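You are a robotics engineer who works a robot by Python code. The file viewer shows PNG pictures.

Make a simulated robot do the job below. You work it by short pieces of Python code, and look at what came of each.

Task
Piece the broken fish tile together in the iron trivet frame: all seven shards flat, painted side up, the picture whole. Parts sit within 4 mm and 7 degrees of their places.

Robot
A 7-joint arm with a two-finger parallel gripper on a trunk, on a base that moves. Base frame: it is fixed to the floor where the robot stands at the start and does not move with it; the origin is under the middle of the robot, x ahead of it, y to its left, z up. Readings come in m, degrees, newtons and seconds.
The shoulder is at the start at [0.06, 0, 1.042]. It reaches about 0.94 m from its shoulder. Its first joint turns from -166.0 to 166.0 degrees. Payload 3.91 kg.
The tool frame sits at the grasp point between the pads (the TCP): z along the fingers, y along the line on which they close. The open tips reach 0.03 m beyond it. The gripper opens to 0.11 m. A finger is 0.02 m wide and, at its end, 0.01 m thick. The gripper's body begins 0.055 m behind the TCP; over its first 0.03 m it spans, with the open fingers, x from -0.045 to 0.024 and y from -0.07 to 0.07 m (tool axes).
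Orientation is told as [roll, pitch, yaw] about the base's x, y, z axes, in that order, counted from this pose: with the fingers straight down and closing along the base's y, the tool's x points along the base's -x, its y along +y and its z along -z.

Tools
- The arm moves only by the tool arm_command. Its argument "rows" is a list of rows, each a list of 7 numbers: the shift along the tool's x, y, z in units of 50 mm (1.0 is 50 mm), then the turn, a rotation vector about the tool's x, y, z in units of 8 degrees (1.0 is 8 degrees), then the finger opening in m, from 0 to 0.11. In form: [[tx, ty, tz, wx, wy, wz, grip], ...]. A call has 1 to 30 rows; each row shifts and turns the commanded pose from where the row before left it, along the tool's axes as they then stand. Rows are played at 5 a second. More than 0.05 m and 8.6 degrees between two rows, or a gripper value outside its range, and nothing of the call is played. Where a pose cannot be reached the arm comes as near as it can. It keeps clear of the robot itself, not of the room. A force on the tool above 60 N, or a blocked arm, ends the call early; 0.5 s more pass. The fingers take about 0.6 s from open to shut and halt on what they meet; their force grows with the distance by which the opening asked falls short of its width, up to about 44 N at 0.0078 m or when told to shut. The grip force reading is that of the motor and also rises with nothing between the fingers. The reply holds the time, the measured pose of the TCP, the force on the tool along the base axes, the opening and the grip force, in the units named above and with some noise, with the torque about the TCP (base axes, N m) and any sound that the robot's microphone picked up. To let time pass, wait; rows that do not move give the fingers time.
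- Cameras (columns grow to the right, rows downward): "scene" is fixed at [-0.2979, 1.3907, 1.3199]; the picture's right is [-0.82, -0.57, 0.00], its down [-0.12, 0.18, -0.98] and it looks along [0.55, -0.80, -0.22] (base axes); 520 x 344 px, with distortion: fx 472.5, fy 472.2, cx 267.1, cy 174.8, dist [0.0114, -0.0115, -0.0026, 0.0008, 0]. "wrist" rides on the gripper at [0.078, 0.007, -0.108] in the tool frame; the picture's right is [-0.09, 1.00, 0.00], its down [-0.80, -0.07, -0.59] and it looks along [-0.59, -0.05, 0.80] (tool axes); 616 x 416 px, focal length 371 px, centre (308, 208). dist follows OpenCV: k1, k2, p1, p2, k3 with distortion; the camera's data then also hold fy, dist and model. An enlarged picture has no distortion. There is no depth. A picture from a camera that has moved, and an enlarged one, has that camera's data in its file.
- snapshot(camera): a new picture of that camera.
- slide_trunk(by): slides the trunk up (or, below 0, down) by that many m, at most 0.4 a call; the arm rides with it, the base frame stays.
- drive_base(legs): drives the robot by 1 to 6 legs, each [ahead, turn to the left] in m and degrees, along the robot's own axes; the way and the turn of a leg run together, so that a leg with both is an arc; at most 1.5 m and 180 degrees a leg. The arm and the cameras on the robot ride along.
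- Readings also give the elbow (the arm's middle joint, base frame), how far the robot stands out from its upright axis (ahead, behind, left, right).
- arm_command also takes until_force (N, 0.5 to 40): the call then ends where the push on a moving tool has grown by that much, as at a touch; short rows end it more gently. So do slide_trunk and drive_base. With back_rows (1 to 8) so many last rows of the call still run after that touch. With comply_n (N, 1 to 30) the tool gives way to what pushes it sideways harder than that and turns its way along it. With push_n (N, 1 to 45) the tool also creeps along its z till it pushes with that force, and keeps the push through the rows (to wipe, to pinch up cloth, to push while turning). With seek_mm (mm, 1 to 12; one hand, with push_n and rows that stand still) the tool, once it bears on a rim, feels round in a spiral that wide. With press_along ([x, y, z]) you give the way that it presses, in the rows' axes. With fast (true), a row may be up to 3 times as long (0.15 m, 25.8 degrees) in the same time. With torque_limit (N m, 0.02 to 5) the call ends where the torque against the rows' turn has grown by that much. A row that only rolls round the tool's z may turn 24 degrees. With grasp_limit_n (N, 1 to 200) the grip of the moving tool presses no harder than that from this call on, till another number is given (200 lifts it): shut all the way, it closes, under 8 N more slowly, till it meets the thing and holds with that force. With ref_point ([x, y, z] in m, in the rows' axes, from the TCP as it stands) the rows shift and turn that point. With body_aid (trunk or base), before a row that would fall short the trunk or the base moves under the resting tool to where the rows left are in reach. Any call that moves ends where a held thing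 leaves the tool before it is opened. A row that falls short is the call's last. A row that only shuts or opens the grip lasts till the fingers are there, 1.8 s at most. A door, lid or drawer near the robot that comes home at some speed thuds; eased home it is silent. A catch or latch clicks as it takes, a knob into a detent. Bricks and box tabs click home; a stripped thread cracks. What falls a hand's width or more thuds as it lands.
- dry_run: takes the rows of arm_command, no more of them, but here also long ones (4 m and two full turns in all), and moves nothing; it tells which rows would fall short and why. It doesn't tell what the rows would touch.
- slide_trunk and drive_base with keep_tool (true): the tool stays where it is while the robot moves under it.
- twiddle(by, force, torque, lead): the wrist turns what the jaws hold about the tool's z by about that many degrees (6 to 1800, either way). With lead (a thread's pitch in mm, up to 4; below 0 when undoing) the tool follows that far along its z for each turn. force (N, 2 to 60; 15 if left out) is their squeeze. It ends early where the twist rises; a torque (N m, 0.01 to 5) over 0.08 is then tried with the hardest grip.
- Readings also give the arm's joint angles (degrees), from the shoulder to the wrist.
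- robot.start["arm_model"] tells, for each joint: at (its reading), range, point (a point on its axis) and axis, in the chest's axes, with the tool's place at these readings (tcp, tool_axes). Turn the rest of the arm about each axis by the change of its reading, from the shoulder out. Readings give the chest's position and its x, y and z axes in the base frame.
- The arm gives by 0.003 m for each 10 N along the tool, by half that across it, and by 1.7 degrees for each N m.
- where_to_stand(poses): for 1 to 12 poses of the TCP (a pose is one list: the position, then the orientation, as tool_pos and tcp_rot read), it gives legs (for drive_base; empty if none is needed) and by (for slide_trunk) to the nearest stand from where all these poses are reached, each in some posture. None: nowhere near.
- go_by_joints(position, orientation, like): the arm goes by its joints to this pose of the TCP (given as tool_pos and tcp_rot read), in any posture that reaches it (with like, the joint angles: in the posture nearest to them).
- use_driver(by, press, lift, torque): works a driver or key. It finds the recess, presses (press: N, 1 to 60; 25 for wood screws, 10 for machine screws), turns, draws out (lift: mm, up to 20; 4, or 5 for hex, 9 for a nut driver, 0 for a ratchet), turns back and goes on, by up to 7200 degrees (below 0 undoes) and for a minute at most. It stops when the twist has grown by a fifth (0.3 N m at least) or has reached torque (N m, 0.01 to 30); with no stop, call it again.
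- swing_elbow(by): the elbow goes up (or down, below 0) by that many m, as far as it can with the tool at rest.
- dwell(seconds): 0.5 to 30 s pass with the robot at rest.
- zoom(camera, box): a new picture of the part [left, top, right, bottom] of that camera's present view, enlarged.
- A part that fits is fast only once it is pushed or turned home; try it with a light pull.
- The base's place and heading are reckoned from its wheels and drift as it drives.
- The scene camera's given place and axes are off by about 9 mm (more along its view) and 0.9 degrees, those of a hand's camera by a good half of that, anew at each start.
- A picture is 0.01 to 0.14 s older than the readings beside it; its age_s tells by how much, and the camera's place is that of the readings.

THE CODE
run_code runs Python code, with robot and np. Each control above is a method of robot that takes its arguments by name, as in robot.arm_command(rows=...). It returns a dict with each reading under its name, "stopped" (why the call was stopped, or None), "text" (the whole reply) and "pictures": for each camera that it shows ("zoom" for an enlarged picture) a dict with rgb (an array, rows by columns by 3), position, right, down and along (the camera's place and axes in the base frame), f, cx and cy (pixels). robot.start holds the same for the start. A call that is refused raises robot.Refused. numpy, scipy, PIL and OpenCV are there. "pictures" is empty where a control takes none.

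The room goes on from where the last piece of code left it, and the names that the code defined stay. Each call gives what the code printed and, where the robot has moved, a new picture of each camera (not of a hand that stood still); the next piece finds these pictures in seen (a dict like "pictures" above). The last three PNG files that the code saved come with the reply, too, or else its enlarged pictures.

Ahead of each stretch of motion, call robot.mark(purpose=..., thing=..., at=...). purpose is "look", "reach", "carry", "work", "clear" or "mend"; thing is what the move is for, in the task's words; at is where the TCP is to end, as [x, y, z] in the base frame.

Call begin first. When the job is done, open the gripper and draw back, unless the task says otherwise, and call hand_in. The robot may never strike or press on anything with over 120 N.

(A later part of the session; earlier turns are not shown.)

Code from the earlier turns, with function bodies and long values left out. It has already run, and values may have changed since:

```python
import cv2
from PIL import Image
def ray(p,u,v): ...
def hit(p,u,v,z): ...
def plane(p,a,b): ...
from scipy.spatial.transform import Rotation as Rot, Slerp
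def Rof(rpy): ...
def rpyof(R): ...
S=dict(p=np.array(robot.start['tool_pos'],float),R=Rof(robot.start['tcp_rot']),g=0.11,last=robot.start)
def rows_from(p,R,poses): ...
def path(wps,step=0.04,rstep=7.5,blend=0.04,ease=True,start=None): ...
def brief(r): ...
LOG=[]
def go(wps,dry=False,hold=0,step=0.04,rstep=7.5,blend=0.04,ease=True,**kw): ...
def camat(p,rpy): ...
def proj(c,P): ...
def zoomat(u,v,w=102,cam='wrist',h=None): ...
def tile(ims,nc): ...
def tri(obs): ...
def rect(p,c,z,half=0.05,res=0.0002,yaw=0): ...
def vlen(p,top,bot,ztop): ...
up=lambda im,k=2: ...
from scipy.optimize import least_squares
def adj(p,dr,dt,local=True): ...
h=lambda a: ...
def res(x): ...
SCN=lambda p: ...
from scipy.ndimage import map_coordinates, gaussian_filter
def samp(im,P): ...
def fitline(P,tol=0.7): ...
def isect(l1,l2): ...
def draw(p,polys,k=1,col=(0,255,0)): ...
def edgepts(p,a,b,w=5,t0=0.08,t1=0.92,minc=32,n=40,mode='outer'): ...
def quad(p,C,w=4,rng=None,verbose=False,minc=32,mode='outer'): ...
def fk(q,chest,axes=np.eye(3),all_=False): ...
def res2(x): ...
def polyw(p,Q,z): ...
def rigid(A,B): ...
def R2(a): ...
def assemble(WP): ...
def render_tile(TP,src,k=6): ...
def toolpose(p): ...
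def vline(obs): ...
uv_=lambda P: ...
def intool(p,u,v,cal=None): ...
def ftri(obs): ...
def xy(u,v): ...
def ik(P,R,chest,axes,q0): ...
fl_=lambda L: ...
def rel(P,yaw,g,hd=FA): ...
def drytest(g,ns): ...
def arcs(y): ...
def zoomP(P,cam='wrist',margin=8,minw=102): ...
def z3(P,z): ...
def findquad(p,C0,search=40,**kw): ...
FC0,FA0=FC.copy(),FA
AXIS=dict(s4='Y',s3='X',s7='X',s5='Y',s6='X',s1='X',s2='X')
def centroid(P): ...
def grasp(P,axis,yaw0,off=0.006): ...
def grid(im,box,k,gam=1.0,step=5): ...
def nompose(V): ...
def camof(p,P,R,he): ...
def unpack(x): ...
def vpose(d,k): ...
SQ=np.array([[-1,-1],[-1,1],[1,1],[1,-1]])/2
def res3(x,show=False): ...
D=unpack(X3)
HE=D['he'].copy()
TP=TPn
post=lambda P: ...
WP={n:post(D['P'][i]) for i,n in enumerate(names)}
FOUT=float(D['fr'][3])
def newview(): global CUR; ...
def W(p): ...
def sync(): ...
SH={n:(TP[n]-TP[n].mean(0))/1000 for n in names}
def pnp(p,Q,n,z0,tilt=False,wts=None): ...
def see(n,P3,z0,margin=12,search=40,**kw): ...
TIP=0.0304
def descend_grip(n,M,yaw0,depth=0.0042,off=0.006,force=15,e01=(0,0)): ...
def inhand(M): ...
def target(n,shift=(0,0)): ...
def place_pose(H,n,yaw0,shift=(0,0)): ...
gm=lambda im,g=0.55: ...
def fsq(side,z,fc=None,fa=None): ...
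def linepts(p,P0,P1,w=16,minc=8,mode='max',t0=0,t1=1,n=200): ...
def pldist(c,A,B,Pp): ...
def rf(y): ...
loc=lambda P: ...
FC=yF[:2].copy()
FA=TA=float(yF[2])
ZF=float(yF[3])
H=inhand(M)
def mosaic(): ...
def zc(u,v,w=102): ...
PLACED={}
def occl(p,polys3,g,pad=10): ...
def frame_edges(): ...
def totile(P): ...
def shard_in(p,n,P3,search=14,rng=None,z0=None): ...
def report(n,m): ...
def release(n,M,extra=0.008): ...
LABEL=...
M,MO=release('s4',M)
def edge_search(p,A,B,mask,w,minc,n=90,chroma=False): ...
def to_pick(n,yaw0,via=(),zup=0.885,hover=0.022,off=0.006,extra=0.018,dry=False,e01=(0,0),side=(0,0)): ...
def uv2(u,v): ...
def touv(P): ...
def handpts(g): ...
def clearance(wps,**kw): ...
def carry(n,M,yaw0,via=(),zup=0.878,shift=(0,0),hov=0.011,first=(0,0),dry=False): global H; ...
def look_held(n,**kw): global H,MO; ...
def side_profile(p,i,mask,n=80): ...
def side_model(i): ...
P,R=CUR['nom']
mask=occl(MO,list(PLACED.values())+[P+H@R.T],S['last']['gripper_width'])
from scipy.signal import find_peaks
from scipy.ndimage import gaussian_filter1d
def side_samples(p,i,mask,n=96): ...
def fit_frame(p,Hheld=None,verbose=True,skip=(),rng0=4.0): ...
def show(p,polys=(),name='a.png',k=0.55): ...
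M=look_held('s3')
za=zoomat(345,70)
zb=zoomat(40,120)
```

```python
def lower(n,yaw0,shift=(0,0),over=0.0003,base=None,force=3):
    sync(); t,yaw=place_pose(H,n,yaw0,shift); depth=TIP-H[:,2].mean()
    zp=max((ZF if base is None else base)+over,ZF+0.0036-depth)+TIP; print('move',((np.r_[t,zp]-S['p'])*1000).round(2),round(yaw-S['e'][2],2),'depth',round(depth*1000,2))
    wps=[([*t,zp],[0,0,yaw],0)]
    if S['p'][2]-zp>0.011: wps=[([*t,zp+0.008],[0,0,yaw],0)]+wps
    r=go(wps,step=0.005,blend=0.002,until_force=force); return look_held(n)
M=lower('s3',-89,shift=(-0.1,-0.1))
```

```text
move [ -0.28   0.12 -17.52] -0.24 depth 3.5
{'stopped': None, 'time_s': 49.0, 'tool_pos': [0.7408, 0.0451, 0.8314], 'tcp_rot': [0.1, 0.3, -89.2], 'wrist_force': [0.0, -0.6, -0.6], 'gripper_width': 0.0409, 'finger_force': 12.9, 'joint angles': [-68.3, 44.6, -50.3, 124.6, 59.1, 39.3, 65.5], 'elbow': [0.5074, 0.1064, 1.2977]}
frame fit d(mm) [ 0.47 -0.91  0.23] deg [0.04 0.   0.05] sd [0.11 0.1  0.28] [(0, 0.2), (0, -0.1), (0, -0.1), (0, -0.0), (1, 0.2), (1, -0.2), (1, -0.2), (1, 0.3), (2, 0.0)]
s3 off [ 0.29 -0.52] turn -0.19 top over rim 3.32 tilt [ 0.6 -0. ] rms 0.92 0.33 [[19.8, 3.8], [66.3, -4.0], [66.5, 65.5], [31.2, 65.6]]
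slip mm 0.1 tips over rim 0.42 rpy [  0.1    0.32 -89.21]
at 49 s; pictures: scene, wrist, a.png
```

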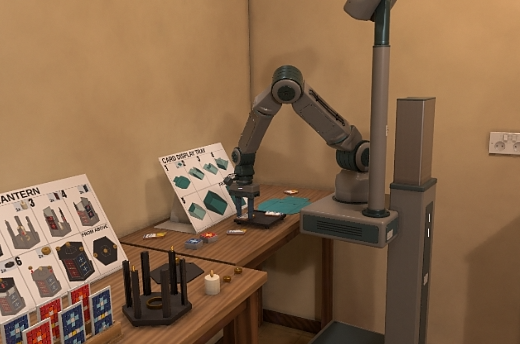

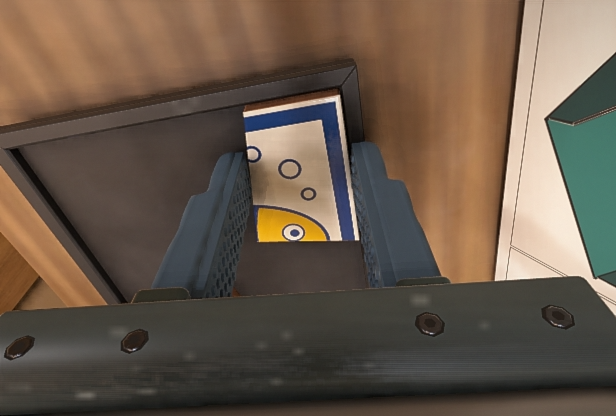

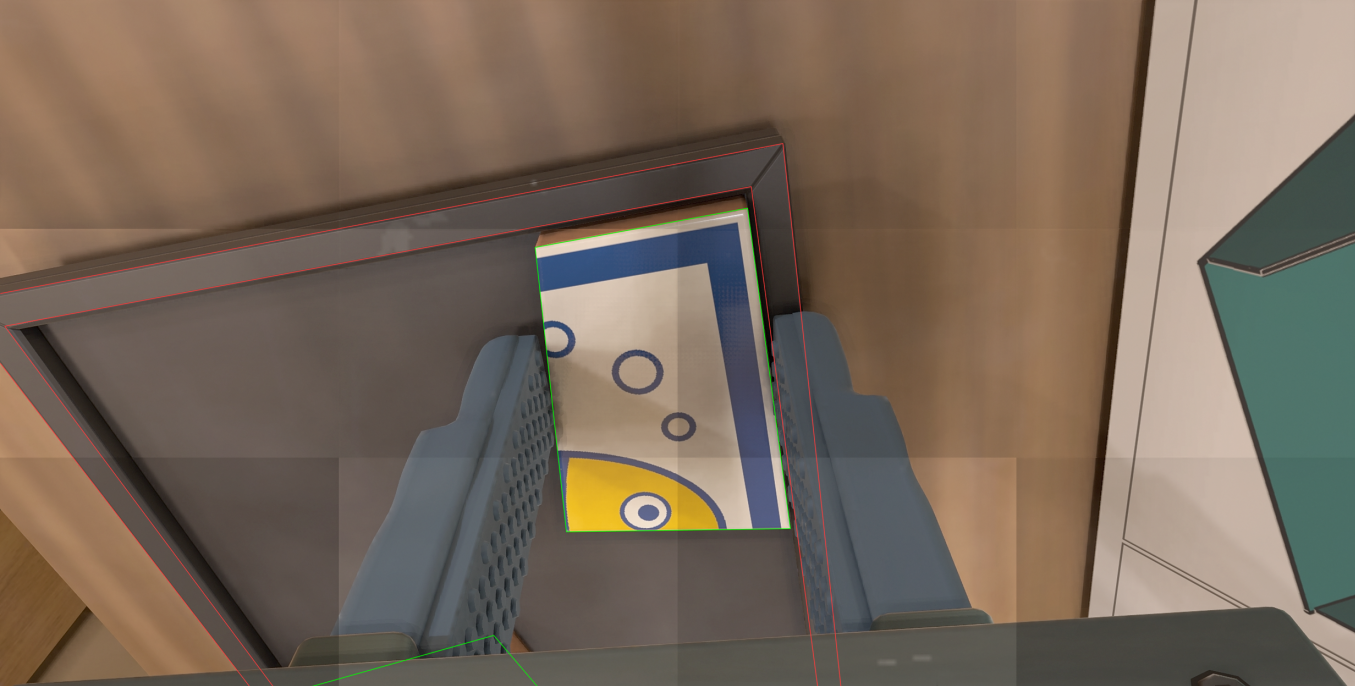

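```python
def report(n,m):
    t=m['t']; T_=totile(t['P']); a,_=rigid(TP[n],T_)
    print(n,'off',(T_.mean(0)-TP[n].mean(0)).round(2),'turn',round(np.degrees(a),2),'top over rim',round((t['c'][2]-ZF)*1000,2),'tilt',t['tilt'].round(1),'rms',round(m['rms'],2),round(t['rms'],2),T_.round(1).tolist())
def release(n,M,extra=0.008):
    g=round(S['last']['gripper_width']+extra,4)
    robot.mark(purpose='clear',thing=LABEL[n],at=[float(S['p'][0]),float(S['p'][1]),0.88])
    r=robot.arm_command(rows=[[0,0,0,0,0,0,g]]); S['g']=g; S['last']=r; LOG.append(r); brief(r)
    newview(); MO=mosaic(); P3=z3(M['t']['P'][:,:2],ZF+0.0036); PLACED[n]=P3; fit_frame(MO)
    m=shard_in(MO,n,P3,search=0); report(n,m); PLACED[n]=z3(m['t']['P'][:,:2],ZF+0.0036); show(MO,[m['Q']]); return m,MO
report('s3',M)
M,MO=release('s3',M)
```

```text
s3 off [ 0.36 -0.24] turn -0.21 top over rim 3.89 tilt [ 0.6 -0. ] rms 0.92 0.33 [[19.9, 4.1], [66.4, -3.7], [66.6, 65.8], [31.3, 65.9]]
{'stopped': None, 'time_s': 49.6, 'tool_pos': [0.7409, 0.0448, 0.8312], 'tcp_rot': [0.1, 0.3, -89.2], 'wrist_force': [-0.4, 0.3, -0.4], 'gripper_width': 0.0489, 'finger_force': 0.0, 'joint angles': [-68.2, 44.6, -50.3, 124.6, 59.1, 39.3, 65.5], 'elbow': [0.5074, 0.1064, 1.2977]}
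frame fit d(mm) [ 0.45 -1.11  0.18] deg [0.03 0.   0.04] sd [0.11 0.1  0.28] [(0, 0.1), (0, 0.0), (0, -0.0), (0, -0.1), (1, -0.0), (1, -0.0), (1, 0.0), (1, 0.0), (2, 0.0)]
s3 off [ 0.31 -0.76] turn -0.24 top over rim 3.52 tilt [0.3 0.1] rms 0.47 0.11 [[19.8, 3.6], [66.3, -4.3], [66.5, 65.3], [31.3, 65.4]]
at 50 s; pictures: scene, wrist, a.png
```

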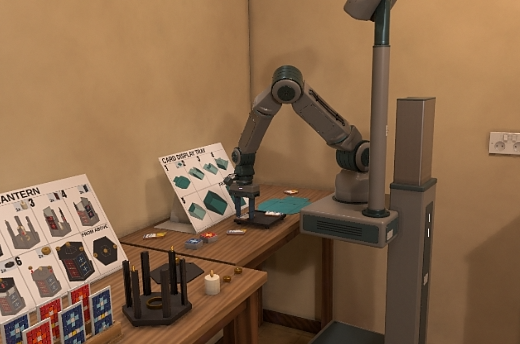

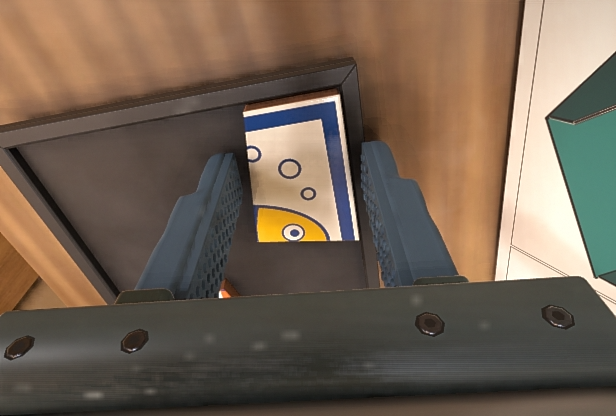

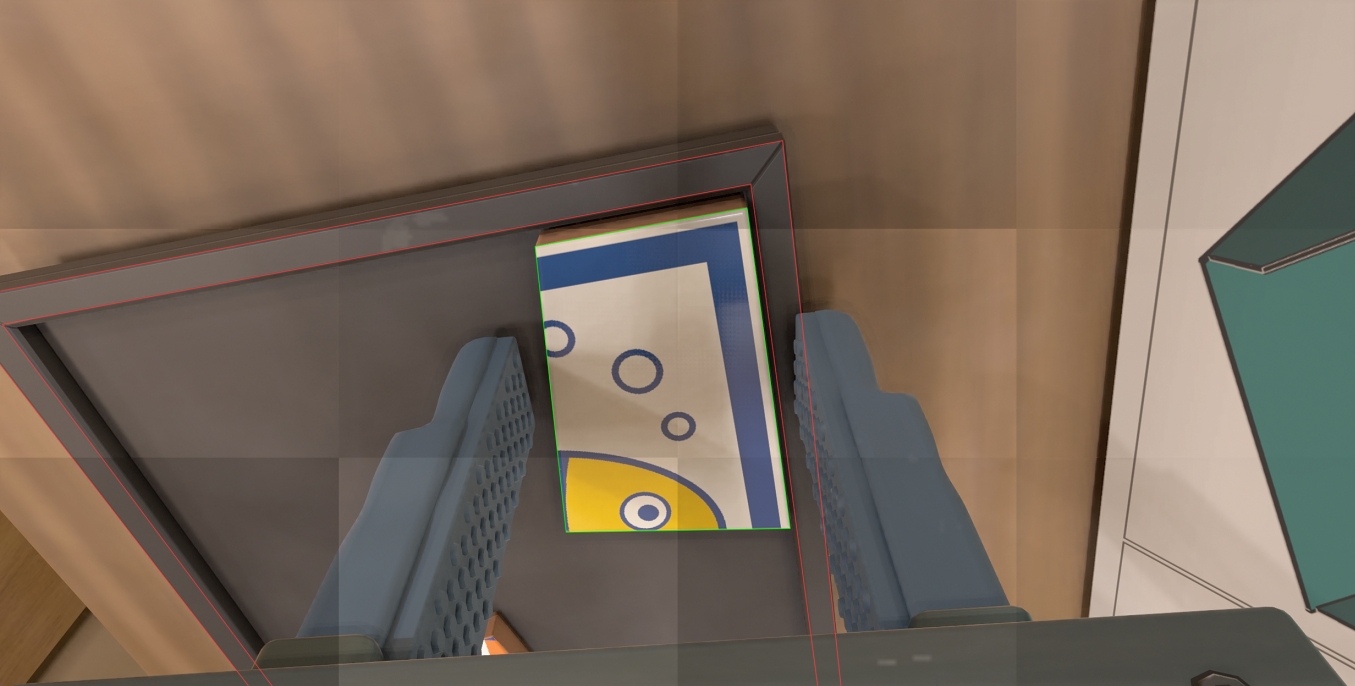

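```python
def to_pick(n,yaw0,via=(),zup=0.88,hover=0.022,off=0.006,extra=0.018,dry=False,e01=(0,0),side=(0,0),fr=None,minc=0.012):
    sync(); m,yaw,w=grasp(WP[n],AXIS[n],yaw0,off); zh=0.789+TIP+hover; g=round(w+extra,4); p0=S['p']; y0=S['e'][2]
    pts=[p0[:2]]+[np.array(v) for v in via]+[m+side]; s=np.r_[0,np.cumsum(np.linalg.norm(np.diff(pts,axis=0),axis=1))]; s=s/s[-1] if fr is None else np.array(fr)
    wps=[([*q,zup],[e01[0]*si,e01[1]*si,y0+(yaw-y0)*si],S['g'] if si==0 else g) for q,si in zip(pts,s)]+[([m[0],m[1],zh],[*e01,yaw],g)]
    cl=clearance(wps); print('to',m,round(yaw,1),g,cl)
    if dry or min(cl.values())<minc: return go(wps,dry=True,step=0.04,blend=0.035)
    robot.mark(purpose='reach',thing=LABEL[n],at=[float(m[0]),float(m[1]),0.815])
    r=go(wps,step=0.04,blend=0.035); newview(); sync()
    M=see(n,z3(WP[n],0.789),0.789); Image.fromarray(draw(M['p'],[M['Q']])).save('a.png'); return M
M=to_pick('s6',-55,via=[uv2(0.75,-0.36)],side=(-0.012,-0.004))
```

```text
to [ 1.01656893 -0.34284705] -55.4 0.076 {'card': 0.046, 'wall': 0.032}
{'stopped': None, 'time_s': 53.6, 'tool_pos': [1.0143, -0.3401, 0.8441], 'tcp_rot': [0.3, -0.1, -55.4], 'wrist_force': [-0.4, -0.4, 0.4], 'gripper_width': 0.0761, 'finger_force': 0.1, 'joint angles': [-2.3, 66.3, -43.0, 63.2, 43.5, 65.2, 16.4], 'elbow': [0.741, -0.1562, 1.1655]}
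s6 c [ 1.0132 -0.3374  0.7893] a -152.09 rms 0.11 | tilt [0.1 0.1] z 0.7893 rms 0.06 | tips above top 24.58
at 54 s; pictures: scene, wrist, a.png
```

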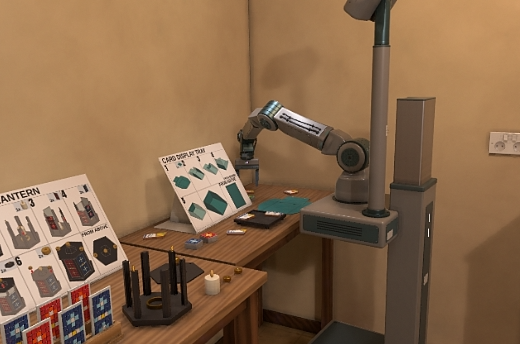

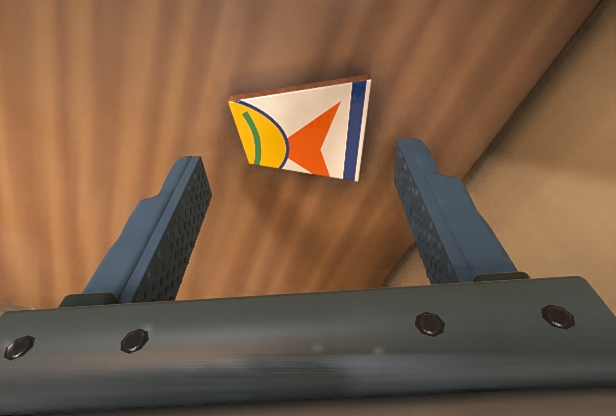

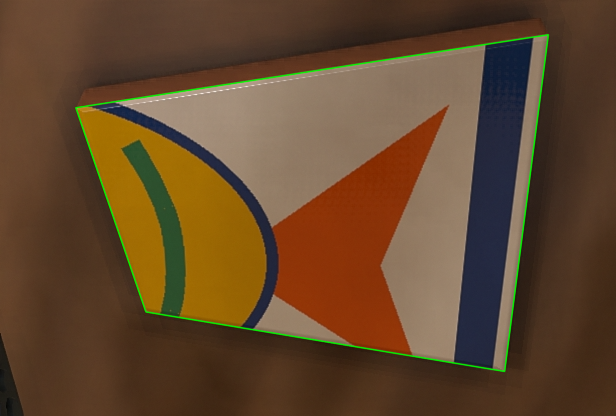

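```python
M,ok=descend_grip('s6',M,-55,depth=0.004)
```

```text
{'stopped': None, 'time_s': 55.4, 'tool_pos': [1.0173, -0.3434, 0.8143], 'tcp_rot': [-0.1, -0.2, -55.4], 'wrist_force': [-1.0, -0.2, -0.6], 'gripper_width': 0.0761, 'finger_force': 0.0, 'joint angles': [-1.4, 69.2, -41.9, 61.6, 43.9, 63.6, 16.8], 'elbow': [0.7469, -0.1582, 1.15]}
s6 c [ 1.0135 -0.3383  0.7883] a -151.94 rms 0.22 | tilt [-0.2  0.2] z 0.7883 rms 0.09 | tips above top -3.74
xy err [-0.67  0.69] depth 4.14
{'stopped': None, 'time_s': 57.5, 'tool_pos': [1.0167, -0.3428, 0.814], 'tcp_rot': [0.0, -0.1, -55.4], 'wrist_force': [0.2, 0.0, 0.3], 'gripper_width': 0.0569, 'finger_force': 12.4, 'joint angles': [-2.0, 69.6, -43.1, 61.8, 45.2, 63.9, 16.1], 'elbow': [0.7483, -0.154, 1.1494]}
s6 c [ 1.0127 -0.3382  0.789 ] a -152.28 rms 0.14 | tilt [ 0.2 -0.1] z 0.789 rms 0.02 | tips above top -4.57
at 58 s; pictures: scene, wrist, a.png
```

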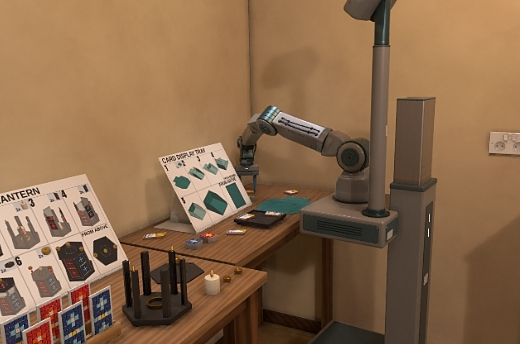

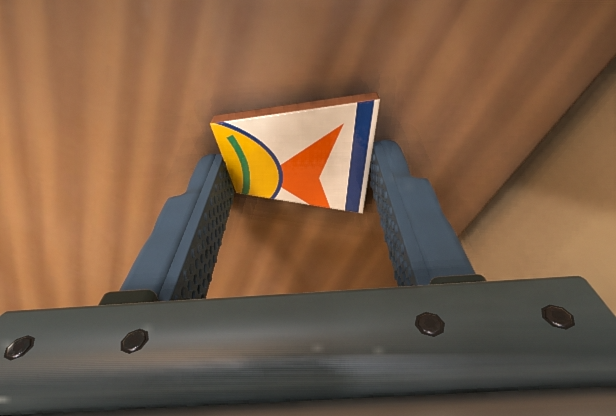

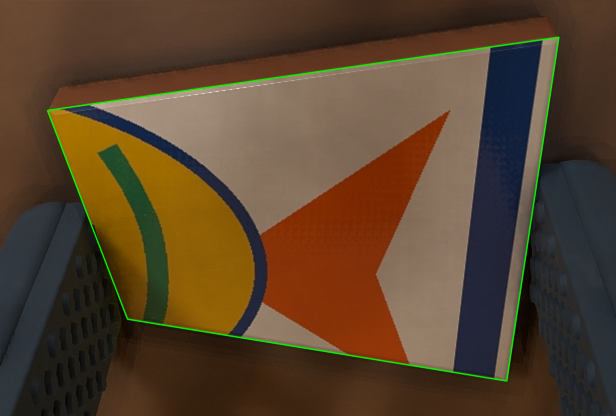

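```python
def reachable(wps,step,blend=0.035):
    poses,_=path(wps,step,7.5,blend); k=max(1,-(-len(poses)//30)); poses=poses[::-1][::k][::-1]
    t=robot.dry_run(rows=rows_from(S['p'],S['R'],poses))['text']
    if 'every row is in reach' not in t: print(t); return False
    return True
def carry(n,M,yaw0,via=(),zup=0.878,shift=(0,0),hov=0.009,first=(0,0),fr=None,minc=0.012,pre=()):
    global H
    sync(); H=inhand(M); t,yaw=place_pose(H,n,yaw0,shift); p0=S['p'].copy(); y0=S['e'][2]
    pts=[p0[:2]+first]+[np.array(v) for v in via]+[t]; s=np.r_[0,np.cumsum(np.linalg.norm(np.diff(pts,axis=0),axis=1))]; s=s/s[-1] if fr is None else np.array(fr)
    zh=ZF+0.0036+hov+0.008+H[:,2].mean()-0.004
    wps=list(pre)+[([*q,zup],[0,0,y0+(yaw-y0)*si],0) for q,si in zip(pts,s)]+[([*t,zh],[0,0,yaw],0)]
    cl=clearance(wps); print('to',t,round(yaw,1),round(zh,4),cl)
    if min(cl.values())<minc or not reachable(wps,0.035): print('NOT moving'); return M
    robot.mark(purpose='carry',thing=LABEL[n],at=[float(t[0]),float(t[1]),0.832])
    r=go(wps,step=0.035,blend=0.035); return look_held(n)
M=carry('s6',M,104,via=[uv2(0.75,-0.37)],first=(-0.008,-0.002),shift=(0.1,0))
```

```text
to [ 0.66148783 -0.00374482] 103.2 0.8437 {'card': 0.077, 'wall': 0.033}
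{'stopped': None, 'time_s': 63.0, 'tool_pos': [0.6633, -0.0033, 0.8418], 'tcp_rot': [0.0, 0.1, 103.0], 'wrist_force': [0.7, 0.0, -0.8], 'gripper_width': 0.0569, 'finger_force': 12.8, 'joint angles': [-33.1, 23.9, -7.4, 140.9, 10.6, 15.8, -86.3], 'elbow': [0.5395, -0.0453, 1.3781]}
frame fit d(mm) [ 0.1  -0.05  0.6 ] deg [-0.07  0.01  0.14] sd [0.16 0.23 0.16] [(0, -0.0), (0, -0.0), (0, 0.0), (0, 0.0), (1, -0.2), (1, 0.0), (1, 0.1), (1, 0.1), (2, 0.1), (2, 0.1), (2, -0.1), (2, -0.1)]
s6 off [ 2.52 -0.23] turn -0.09 top over rim 16.27 tilt [-0.5  0.2] rms 0.55 0.07 [[-63.6, -33.4], [-2.8, -22.4], [-10.0, 8.1], [-63.6, 17.2]]
slip mm 0.1 tips over rim 11.23 rpy [  0.04   0.18 103.17]
at 63 s; pictures: scene, wrist, a.png
```

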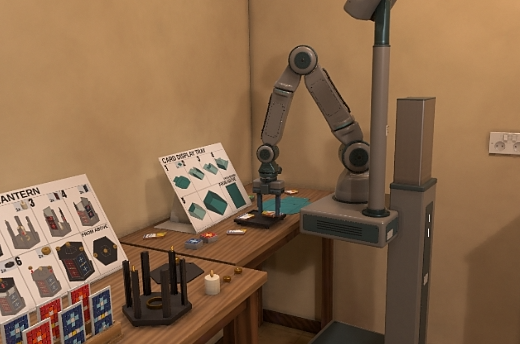

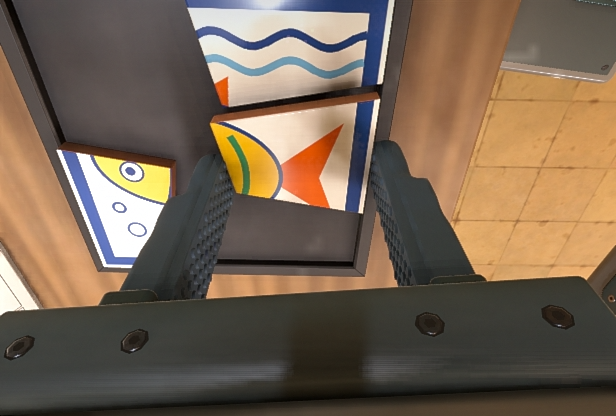

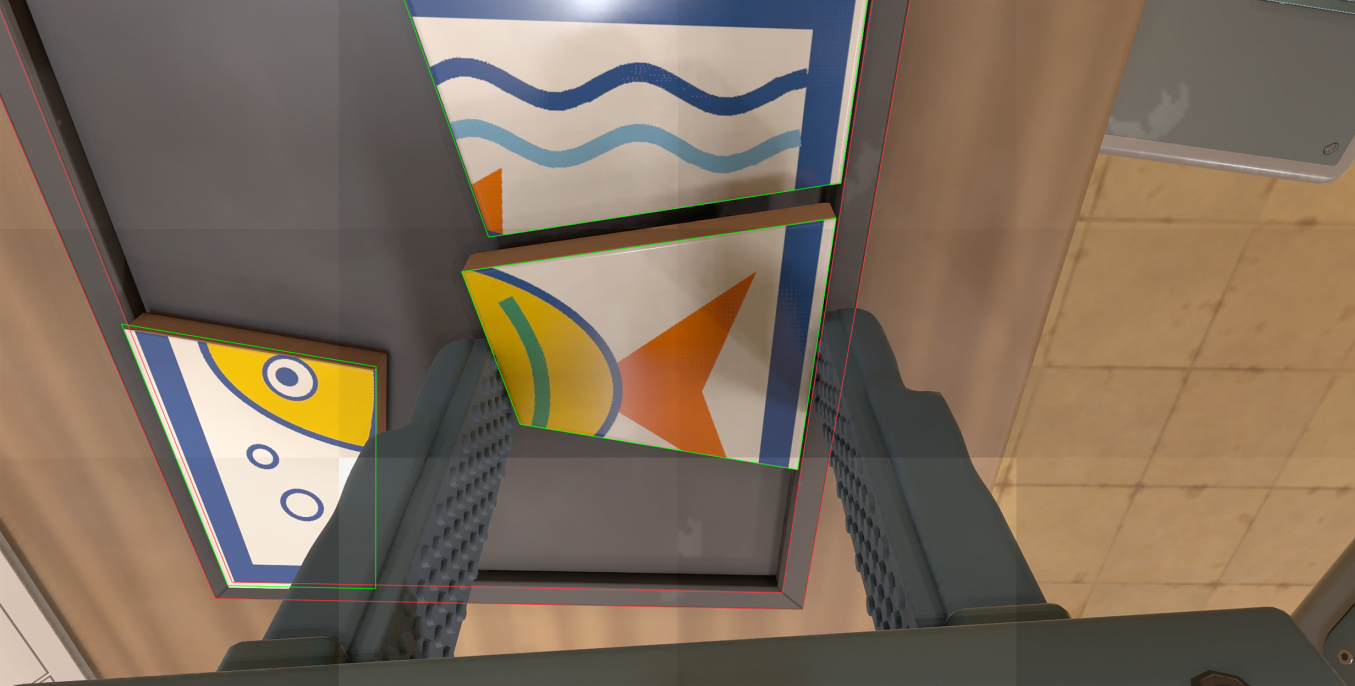

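```python
def refit_placed(p,Hheld=None,update=True,ns=None):
    P,R=CUR['nom']; mask=occl(p,[P+Hheld@R.T] if Hheld is not None else [],S['last']['gripper_width'],pad=16); c=W(p); Hh,Ww=mask.shape
    for n in (ns or list(PLACED)):
        X=PLACED[n]; z=ZF+0.0036; a0,t0=rigid(SH[n],X[:,:2]); y=np.r_[t0,a0]; y0=y.copy(); ok=True
        for w in (5,2.5):
            uv=proj(c,z3(SH[n]@R2(y[2]).T+y[:2],z)); obs=[]
            for i in range(4):
                Pp=edgepts(p,uv[i],uv[(i+1)%4],w,0.05,0.95,32,50,mode='outer')
                if len(Pp): Pp=Pp[mask[np.clip(Pp[:,1].astype(int),0,Hh-1),np.clip(Pp[:,0].astype(int),0,Ww-1)]==0]
                if len(Pp)>=7:
                    Pp=fitline(Pp,0.6)[2]
                    if len(Pp)>=6: obs.append((i,Pp))
            if not obs: ok=False; break
            def f(y):
                X=z3(SH[n]@R2(y[2]).T+y[:2],z)
                return np.concatenate([pldist(c,X[i],X[(i+1)%4],Pp)/np.sqrt(len(Pp))*2*min(1,len(Pp)/20)**.5 for i,Pp in obs]+[(y-y0)/[0.0007,0.0007,0.008]])
            s=least_squares(f,y,x_scale=0.001); y=s.x
        if not ok: continue
        X=z3(SH[n]@R2(y[2]).T+y[:2],z); T_=totile(X)
        print('  placed',n,'off',(T_.mean(0)-TP[n].mean(0)).round(2),'turn',round(np.degrees(rigid(TP[n],T_)[0]),2),[(i,len(Pp),round(float(np.mean(pldist(c,X[i],X[(i+1)%4],Pp))),1)) for i,Pp in obs])
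        if update and len(obs)>=2: PLACED[n]=X
def sep(A,B):
    best=-1e9
    for P_,Q_ in ((A,B),(B,A)):
        for i in range(4):
            d=P_[(i+1)%4]-P_[i]; nn=np.array([d[1],-d[0]])/np.linalg.norm(d); best=max(best,((Q_-P_[i])@nn).min())
    return best
def gaps(n,T_):
    g={k:round(float(sep(T_,totile(v))),2) for k,v in PLACED.items() if k!=n}; g={k:v for k,v in g.items() if v<6}
    for k,v in dict(L=66.5+T_[:,0].min(),R=66.5-T_[:,0].max(),B=66.5+T_[:,1].min(),T=66.5-T_[:,1].max()).items():
        if v<6: g[k]=round(float(v),2)
    return g
def lower(n,yaw0,shift=(0,0),over=0.0003,base=None,force=3):
    sync(); t,yaw=place_pose(H,n,yaw0,shift); depth=TIP-H[:,2].mean()
    zp=max((ZF if base is None else base)+over,ZF+0.0036-depth)+TIP; print('move',((np.r_[t,zp]-S['p'])*1000).round(2),round(yaw-S['e'][2],2),'depth',round(depth*1000,2),'planned gaps',gaps(n,TP[n]+shift))
    z1=min(S['p'][2]-0.001,ZF+0.0036+0.008+0.0025+H[:,2].mean())
    wps=([([*t,z1],[0,0,yaw],0)] if z1>zp+0.002 else [])+[([*t,zp],[0,0,yaw],0)]
    r=go(wps,step=0.004,blend=0.0015,until_force=force); M=look_held(n); refit_placed(MO,H); print('gaps',gaps(n,totile(M['t']['P']))); return M
refit_placed(MO,H)
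M=lower('s6',103,shift=(0.1,-0.2))
```

```text
placed s4 off [-0.34  0.  ] turn 0.16 [(1, 37, -0.8), (2, 46, 0.2), (3, 44, -0.8)]
  placed s3 off [0.25 0.19] turn -0.32 [(0, 36, -0.5), (1, 50, -0.1), (2, 8, -1.4)]
move [ -2.42  -0.32 -10.93] 0.09 depth 5.02 planned gaps {'s4': 1.13, 'L': 0.49}
{'stopped': None, 'time_s': 64.3, 'tool_pos': [0.6597, -0.0048, 0.8328], 'tcp_rot': [0.1, 0.1, 103.0], 'wrist_force': [0.0, -0.2, -1.6], 'gripper_width': 0.0569, 'finger_force': 13.4, 'joint angles': [-32.2, 25.5, -6.3, 141.3, 11.2, 13.7, -86.6], 'elbow': [0.5486, -0.0434, 1.3691]}
frame fit d(mm) [0.37 0.03 0.35] deg [-0.05 -0.01  0.06] sd [0.16 0.23 0.19] [(0, -0.0), (0, -0.0), (0, 0.0), (0, 0.0), (1, -0.1), (1, 0.1), (2, 0.1), (2, 0.0), (2, -0.0), (2, -0.1)]
s6 off [-0.31 -0.51] turn -0.19 top over rim 6.1 tilt [-0.5  0.3] rms 0.52 0.09 [[-66.5, -33.6], [-5.6, -22.7], [-12.8, 7.8], [-66.3, 16.9]]
slip mm 0.0 tips over rim 1.08 rpy [  0.06   0.13 103.07]
  placed s4 off [-0.28 -0.56] turn 0.14 [(1, 36, -0.1), (3, 46, -0.1)]
  placed s3 off [0.28 0.24] turn -0.24 [(0, 25, -0.0), (1, 50, 0.0)]
gaps {'s4': 1.38, 'L': 0.0}
at 64 s; pictures: scene, wrist, a.png
```

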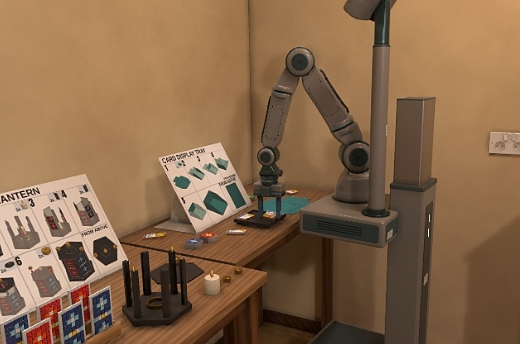

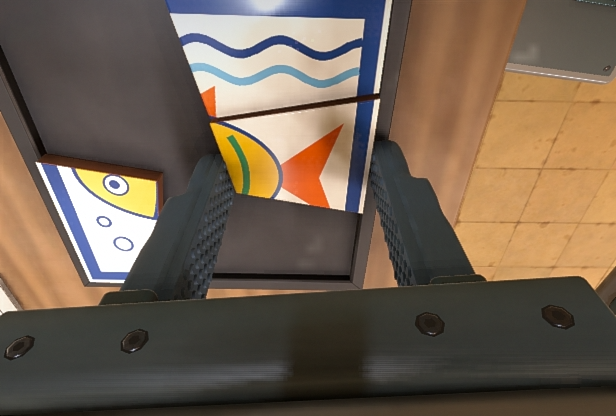

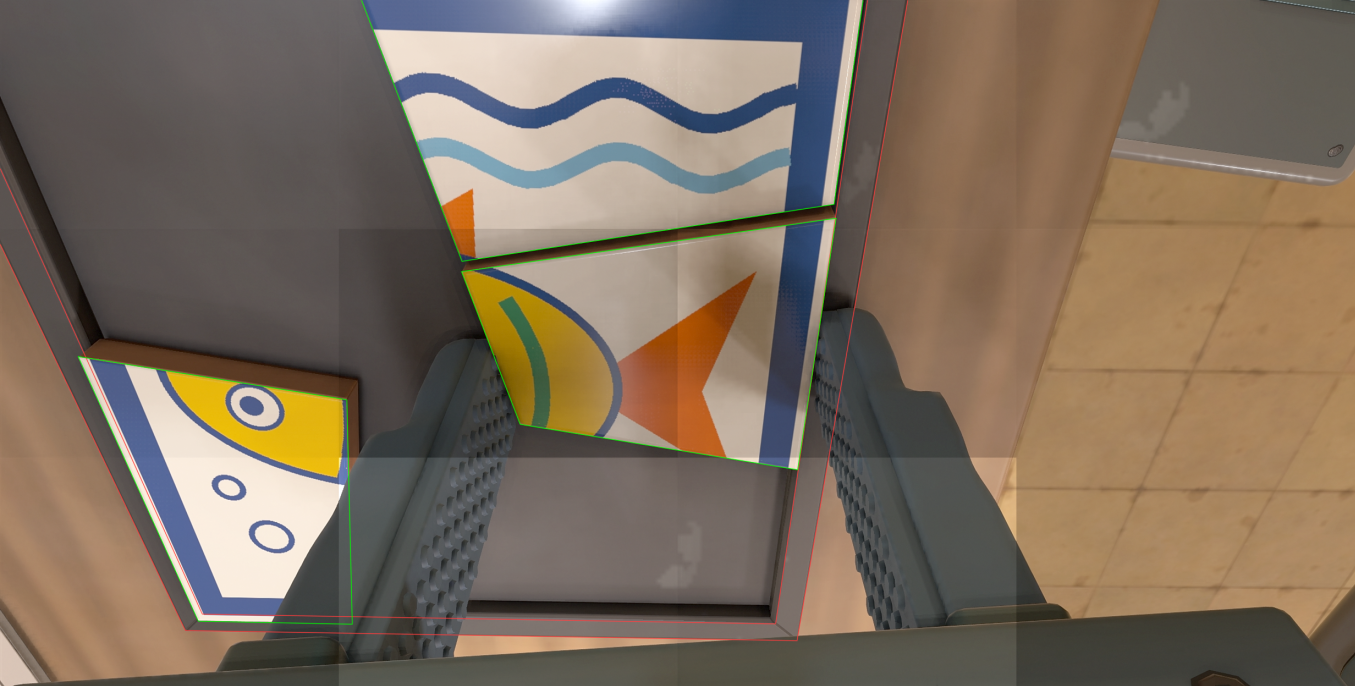

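```python
def setplaced(n,off,turn):
    c=TP[n].mean(0); PLACED[n]=z3(FC+((TP[n]-c)@R2(np.radians(turn)).T+c+off)/1000@R2(TA).T,ZF+0.0036)
setplaced('s4',(-0.22,-0.03),0.16)
M,MO=release('s6',M); refit_placed(MO,update=False); print(gaps('s6',totile(PLACED['s6'])))
```

```text
{'stopped': None, 'time_s': 64.8, 'tool_pos': [0.6598, -0.0046, 0.8327], 'tcp_rot': [0.1, 0.1, 103.4], 'wrist_force': [-0.5, 0.2, 0.4], 'gripper_width': 0.0648, 'finger_force': 0.0, 'joint angles': [-32.2, 25.5, -6.2, 141.3, 11.0, 13.6, -86.9], 'elbow': [0.5486, -0.0434, 1.3691]}
frame fit d(mm) [0.73 0.12 0.08] deg [-0.05 -0.01  0.14] sd [0.16 0.22 0.19] [(0, -0.0), (0, -0.0), (0, 0.0), (0, 0.0), (1, -0.0), (1, 0.0), (1, 0.0), (2, 0.0), (2, 0.1), (2, 0.1), (2, -0.2)]
s6 off [-0.27 -0.84] turn -0.06 top over rim 3.45 tilt [-0.1 -0.1] rms 0.21 0.16 [[-66.4, -34.0], [-5.6, -23.0], [-12.8, 7.5], [-66.4, 16.5]]
  placed s4 off [-0.33 -0.01] turn 0.17 [(1, 37, -0.7), (2, 50, 0.2), (3, 47, -0.7)]
  placed s3 off [ 0.27 -0.09] turn -0.22 [(0, 26, 0.0), (1, 50, 0.0)]
  placed s6 off [-0.26 -0.91] turn -0.02 [(0, 44, -0.3), (1, 50, -0.3), (2, 49, -0.4), (3, 50, -0.4)]
{'s4': 0.6, 'L': 0.1}
at 65 s; pictures: scene, wrist, a.png
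```

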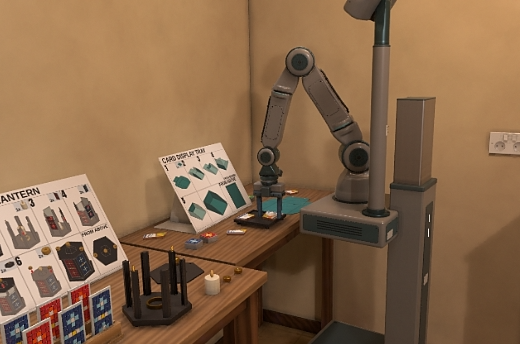

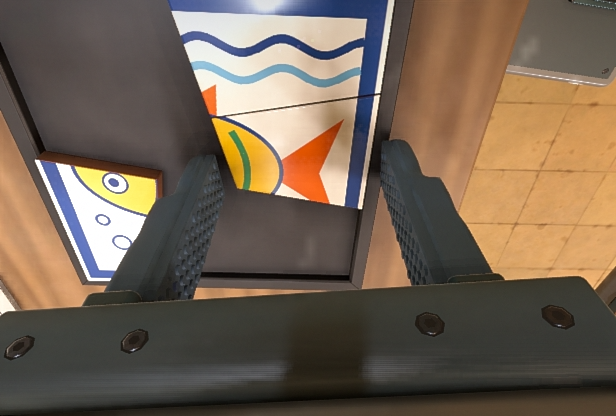

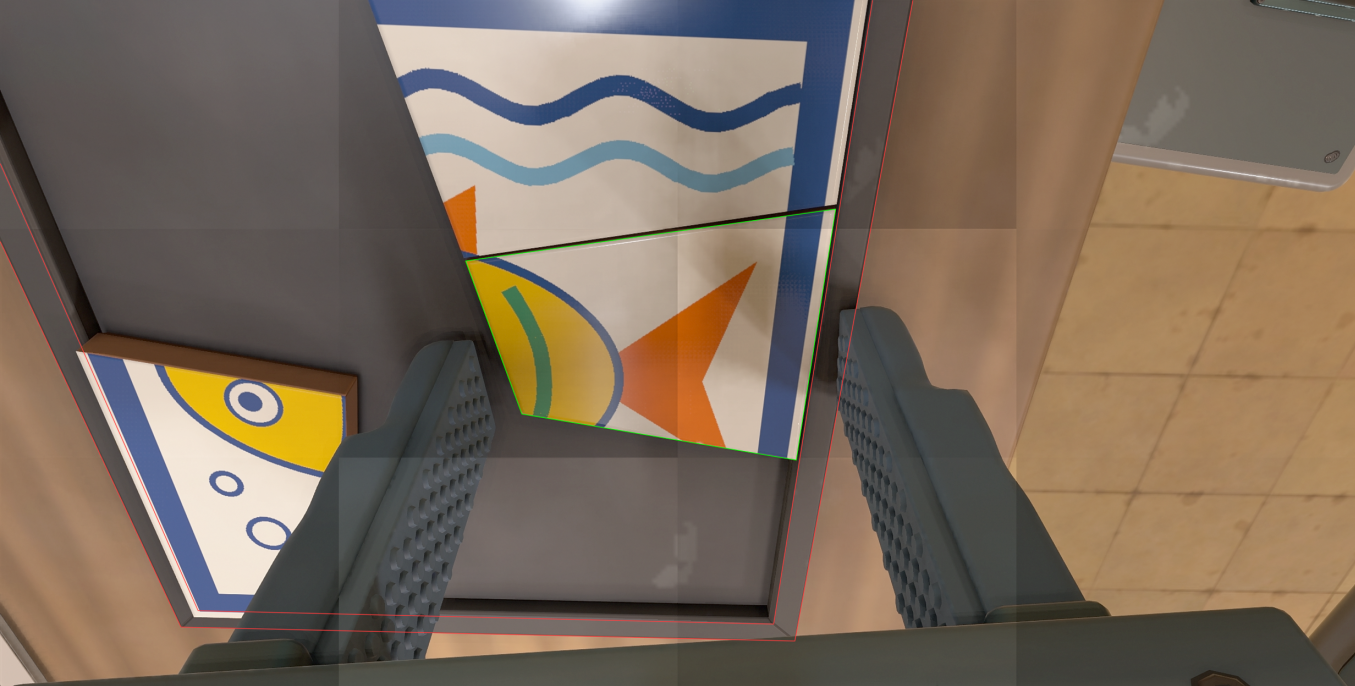

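```python
sync(); m,yaw,w=grasp(WP['s7'],'X',103,-0.002); print(touv(m),yaw,w)
P7=-5.0; g=0.058; p0=S['p']; q=uv2(touv(m)[0]-0.004,touv(m)[1]-0.032)
wps=[([p0[0],p0[1],0.878],[0,0,S['e'][2]],S['g']),([*uv2(0.76,-0.385),0.88],[0,-3,yaw],g),([*uv2(0.91,-0.385),0.875],[0,P7,yaw],g),([*q,0.853],[0,P7,yaw],g)]
print(clearance(wps), clearance(wps+[([*m,0.84],[0,P7,yaw],g),([*m,0.816],[0,P7,yaw],g)]))
if reachable(wps,0.04):
    robot.mark(purpose='reach',thing=LABEL['s7'],at=[float(m[0]),float(m[1]),0.816])
    r=go(wps,step=0.04,blend=0.035); newview(); sync(); print('elbow uv',touv(np.array(r['elbow'])))
    M=see('s7',z3(WP['s7'],0.789),0.789); Image.fromarray(draw(M['p'],[M['Q']])).save('a.png')
    Image.fromarray(up(zoomat(235,150,130,'scene')['rgb'])).save('b.png')
```

```text
[ 0.95209881 -0.33641142] 103.34981189328585 0.04410293040541123
{'card': 0.047, 'wall': 0.055} {'card': 0.015, 'wall': 0.051}
{'stopped': None, 'time_s': 68.2, 'tool_pos': [0.9804, -0.2566, 0.8512], 'tcp_rot': [0.1, -5.1, 103.3], 'wrist_force': [-0.3, -0.5, -0.1], 'gripper_width': 0.0589, 'finger_force': 0.1, 'joint angles': [8.1, 51.9, -7.5, 77.5, 13.0, 53.9, -123.4], 'elbow': [0.6998, -0.1904, 1.2462]}
elbow uv [ 0.67338557 -0.27203494]
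s7 c [ 0.9841 -0.2199  0.789 ] a 8.1 rms 0.49 | tilt [ 0.2 -0.4] z 0.7889 rms 0.24 | tips above top 32.93
at 68 s; pictures: scene, wrist, a.png, b.png
```

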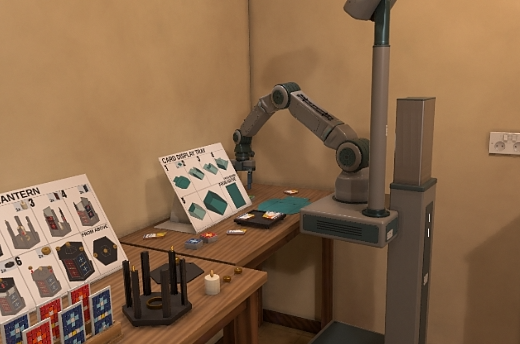

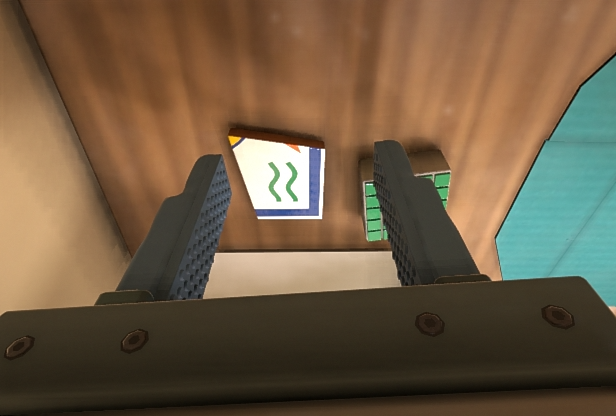

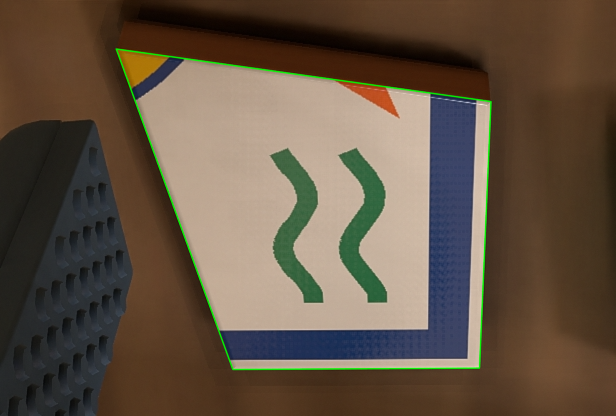

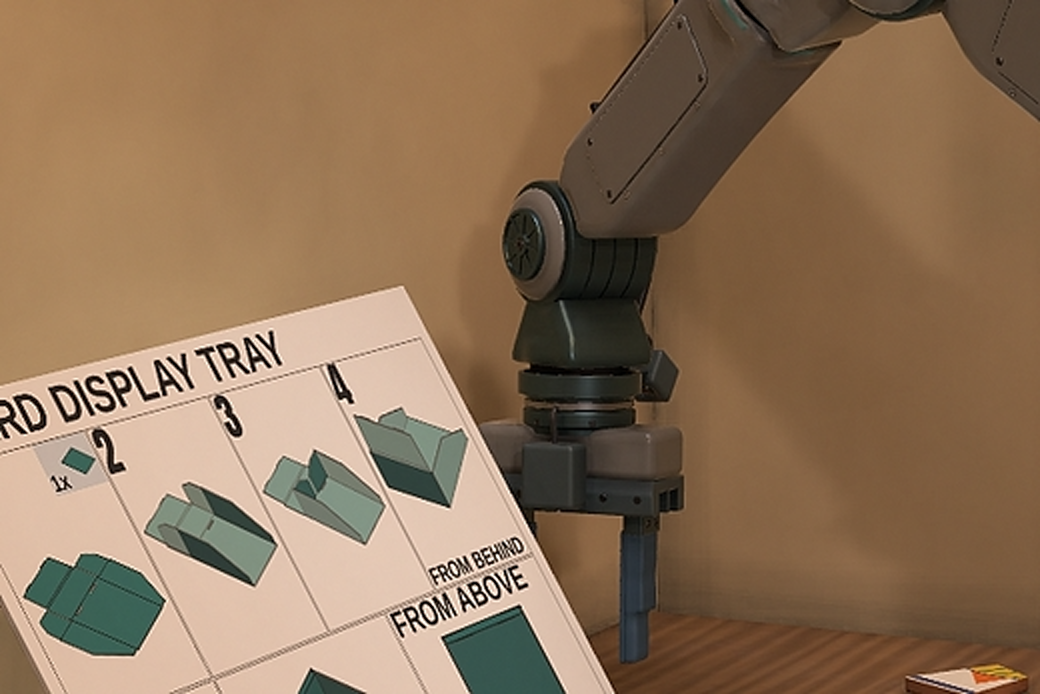

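```python
fl=CUR['full']; zt=M['c'][2]-0.008
print('plate edge',[touv(hit(W(fl),u,v,zt+0.002)).round(4) for u,v in ((220,253),(385,251.5))])
zg_=zoomat(385,195,130); Image.fromarray(up(gm(zg_['rgb']))).save('a.png')
print('shard',touv(M['P']).round(4))
print('green',[touv(hit(W(fl),u,v,zt+0.0155)).round(4) for u,v in ((363,182),(367,241),(450,172))])
```

```text
plate edge [array([ 0.9955, -0.27  ]), array([ 0.8868, -0.2739])]
shard [[ 0.9321 -0.3554]
 [ 0.9797 -0.362 ]
 [ 0.9679 -0.3072]
 [ 0.9308 -0.3082]]
green [array([ 0.9121, -0.3413]), array([ 0.9039, -0.2978]), array([ 0.8693, -0.3487])]
at 68 s; pictures: a.png
```

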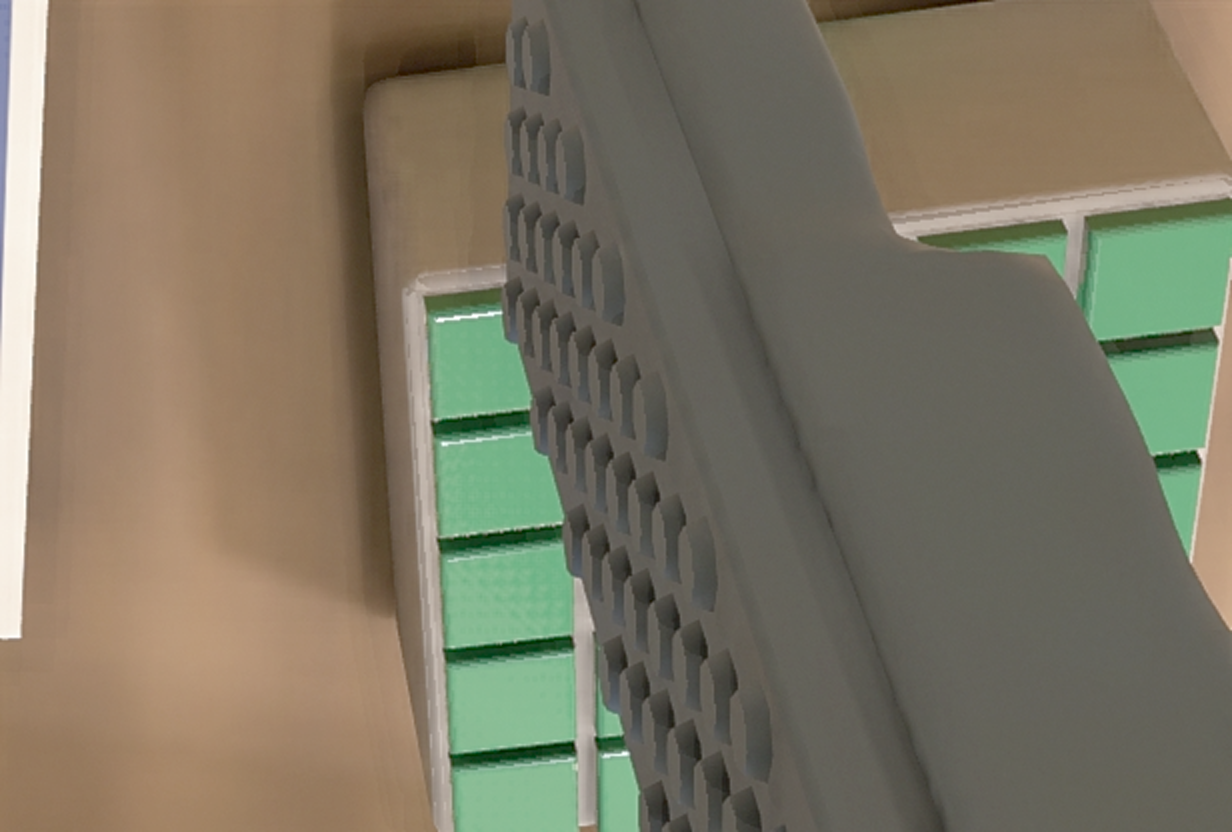

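```python
m,yaw,w=grasp(M['P'][:,:2],'X',103,-0.002); Rg=Rof([0,P7,yaw]); xh=Rof([0,0,yaw])[:,0]; depth=0.0042
CT=np.array([0.0105,0,TIP]); pg=np.r_[m,M['c'][2]-depth]+0.0105*xh-Rg@CT; g=round(w+0.007,4); print(pg,S['p'],g)
S['g']=g
r=go([(pg+[0,0,0.021],[0,P7,yaw],g),(pg,[0,P7,yaw],g)],step=0.012,blend=0.008,until_force=4)
newview(); M2=see('s7',M['P'],M['c'][2]); P,R=CUR['nom']; c=P+R@CT; m2,_,_=grasp(M2['P'][:,:2],'X',103,-0.002)
print('depth',(M2['c'][2]-c[2])*1000,'xy err',(m2+0.0105*xh[:2]-c[:2])*1000); Image.fromarray(draw(M2['p'],[M2['Q']])).save('a.png')
```

```text
[ 0.98509948 -0.22553619  0.81601654] [ 0.98067186 -0.25676112  0.85194282] 0.0511
{'stopped': None, 'time_s': 70.8, 'tool_pos': [0.9853, -0.2245, 0.816], 'tcp_rot': [0.0, -5.1, 102.9], 'wrist_force': [-0.4, -0.8, -0.5], 'gripper_width': 0.0526, 'finger_force': 0.1, 'joint angles': [5.0, 55.3, -7.9, 77.4, 14.5, 50.5, -121.5], 'elbow': [0.7127, -0.1778, 1.2291]}
s7 c [ 0.9847 -0.2193  0.7882] a 8.01 rms 0.5 | tilt [ 0.2 -0.5] z 0.7882 rms 0.27 | tips above top -2.18
depth 3.381230934098367 xy err [-0.9586093   0.55969269]
at 71 s; pictures: scene, wrist, a.png
```

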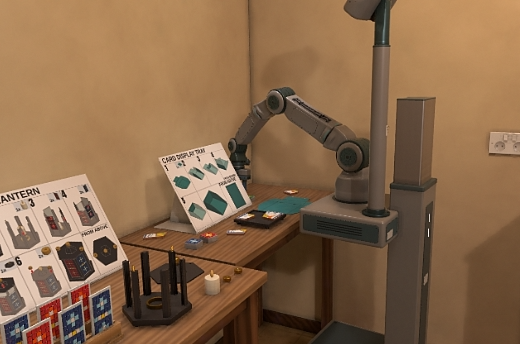

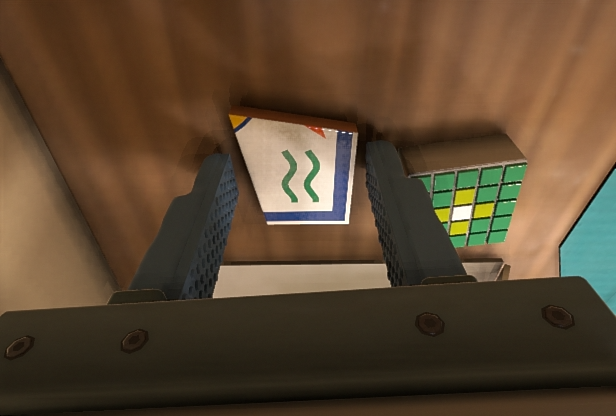

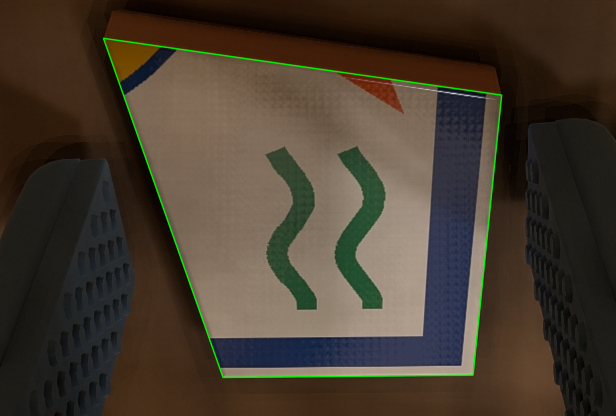

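```python
sync(); d=np.r_[m2+0.0105*xh[:2]-c[:2],-0.0009]; t=S['R'].T@d/0.05
r=robot.arm_command(rows=[[*map(float,t),0,0,0,S['g']],[0,0,0,0,0,0,0.0]],grasp_limit_n=20); S['g']=0.0; S['last']=r; LOG.append(r); brief(r)
newview(); M=see('s7',M2['P'],M2['c'][2],search=20); P,R=CUR['nom']; print('depth',(M['c'][2]-(P+R@CT)[2])*1000); Image.fromarray(draw(M['p'],[M['Q']])).save('a.png')
```

```text
{'stopped': None, 'time_s': 72.0, 'tool_pos': [0.9847, -0.2245, 0.8145], 'tcp_rot': [0.0, -5.2, 103.0], 'wrist_force': [-0.1, 0.1, 0.0], 'gripper_width': 0.0432, 'finger_force': 17.1, 'joint angles': [5.1, 55.3, -7.7, 77.8, 14.6, 50.0, -121.6], 'elbow': [0.7133, -0.1779, 1.2271]}
s7 c [ 0.984  -0.2184  0.7884] a 7.86 rms 0.41 | tilt [ 0.2 -0.3] z 0.7883 rms 0.22 | tips above top -3.7
depth 4.922533976562282
at 72 s; pictures: scene, wrist, a.png
```

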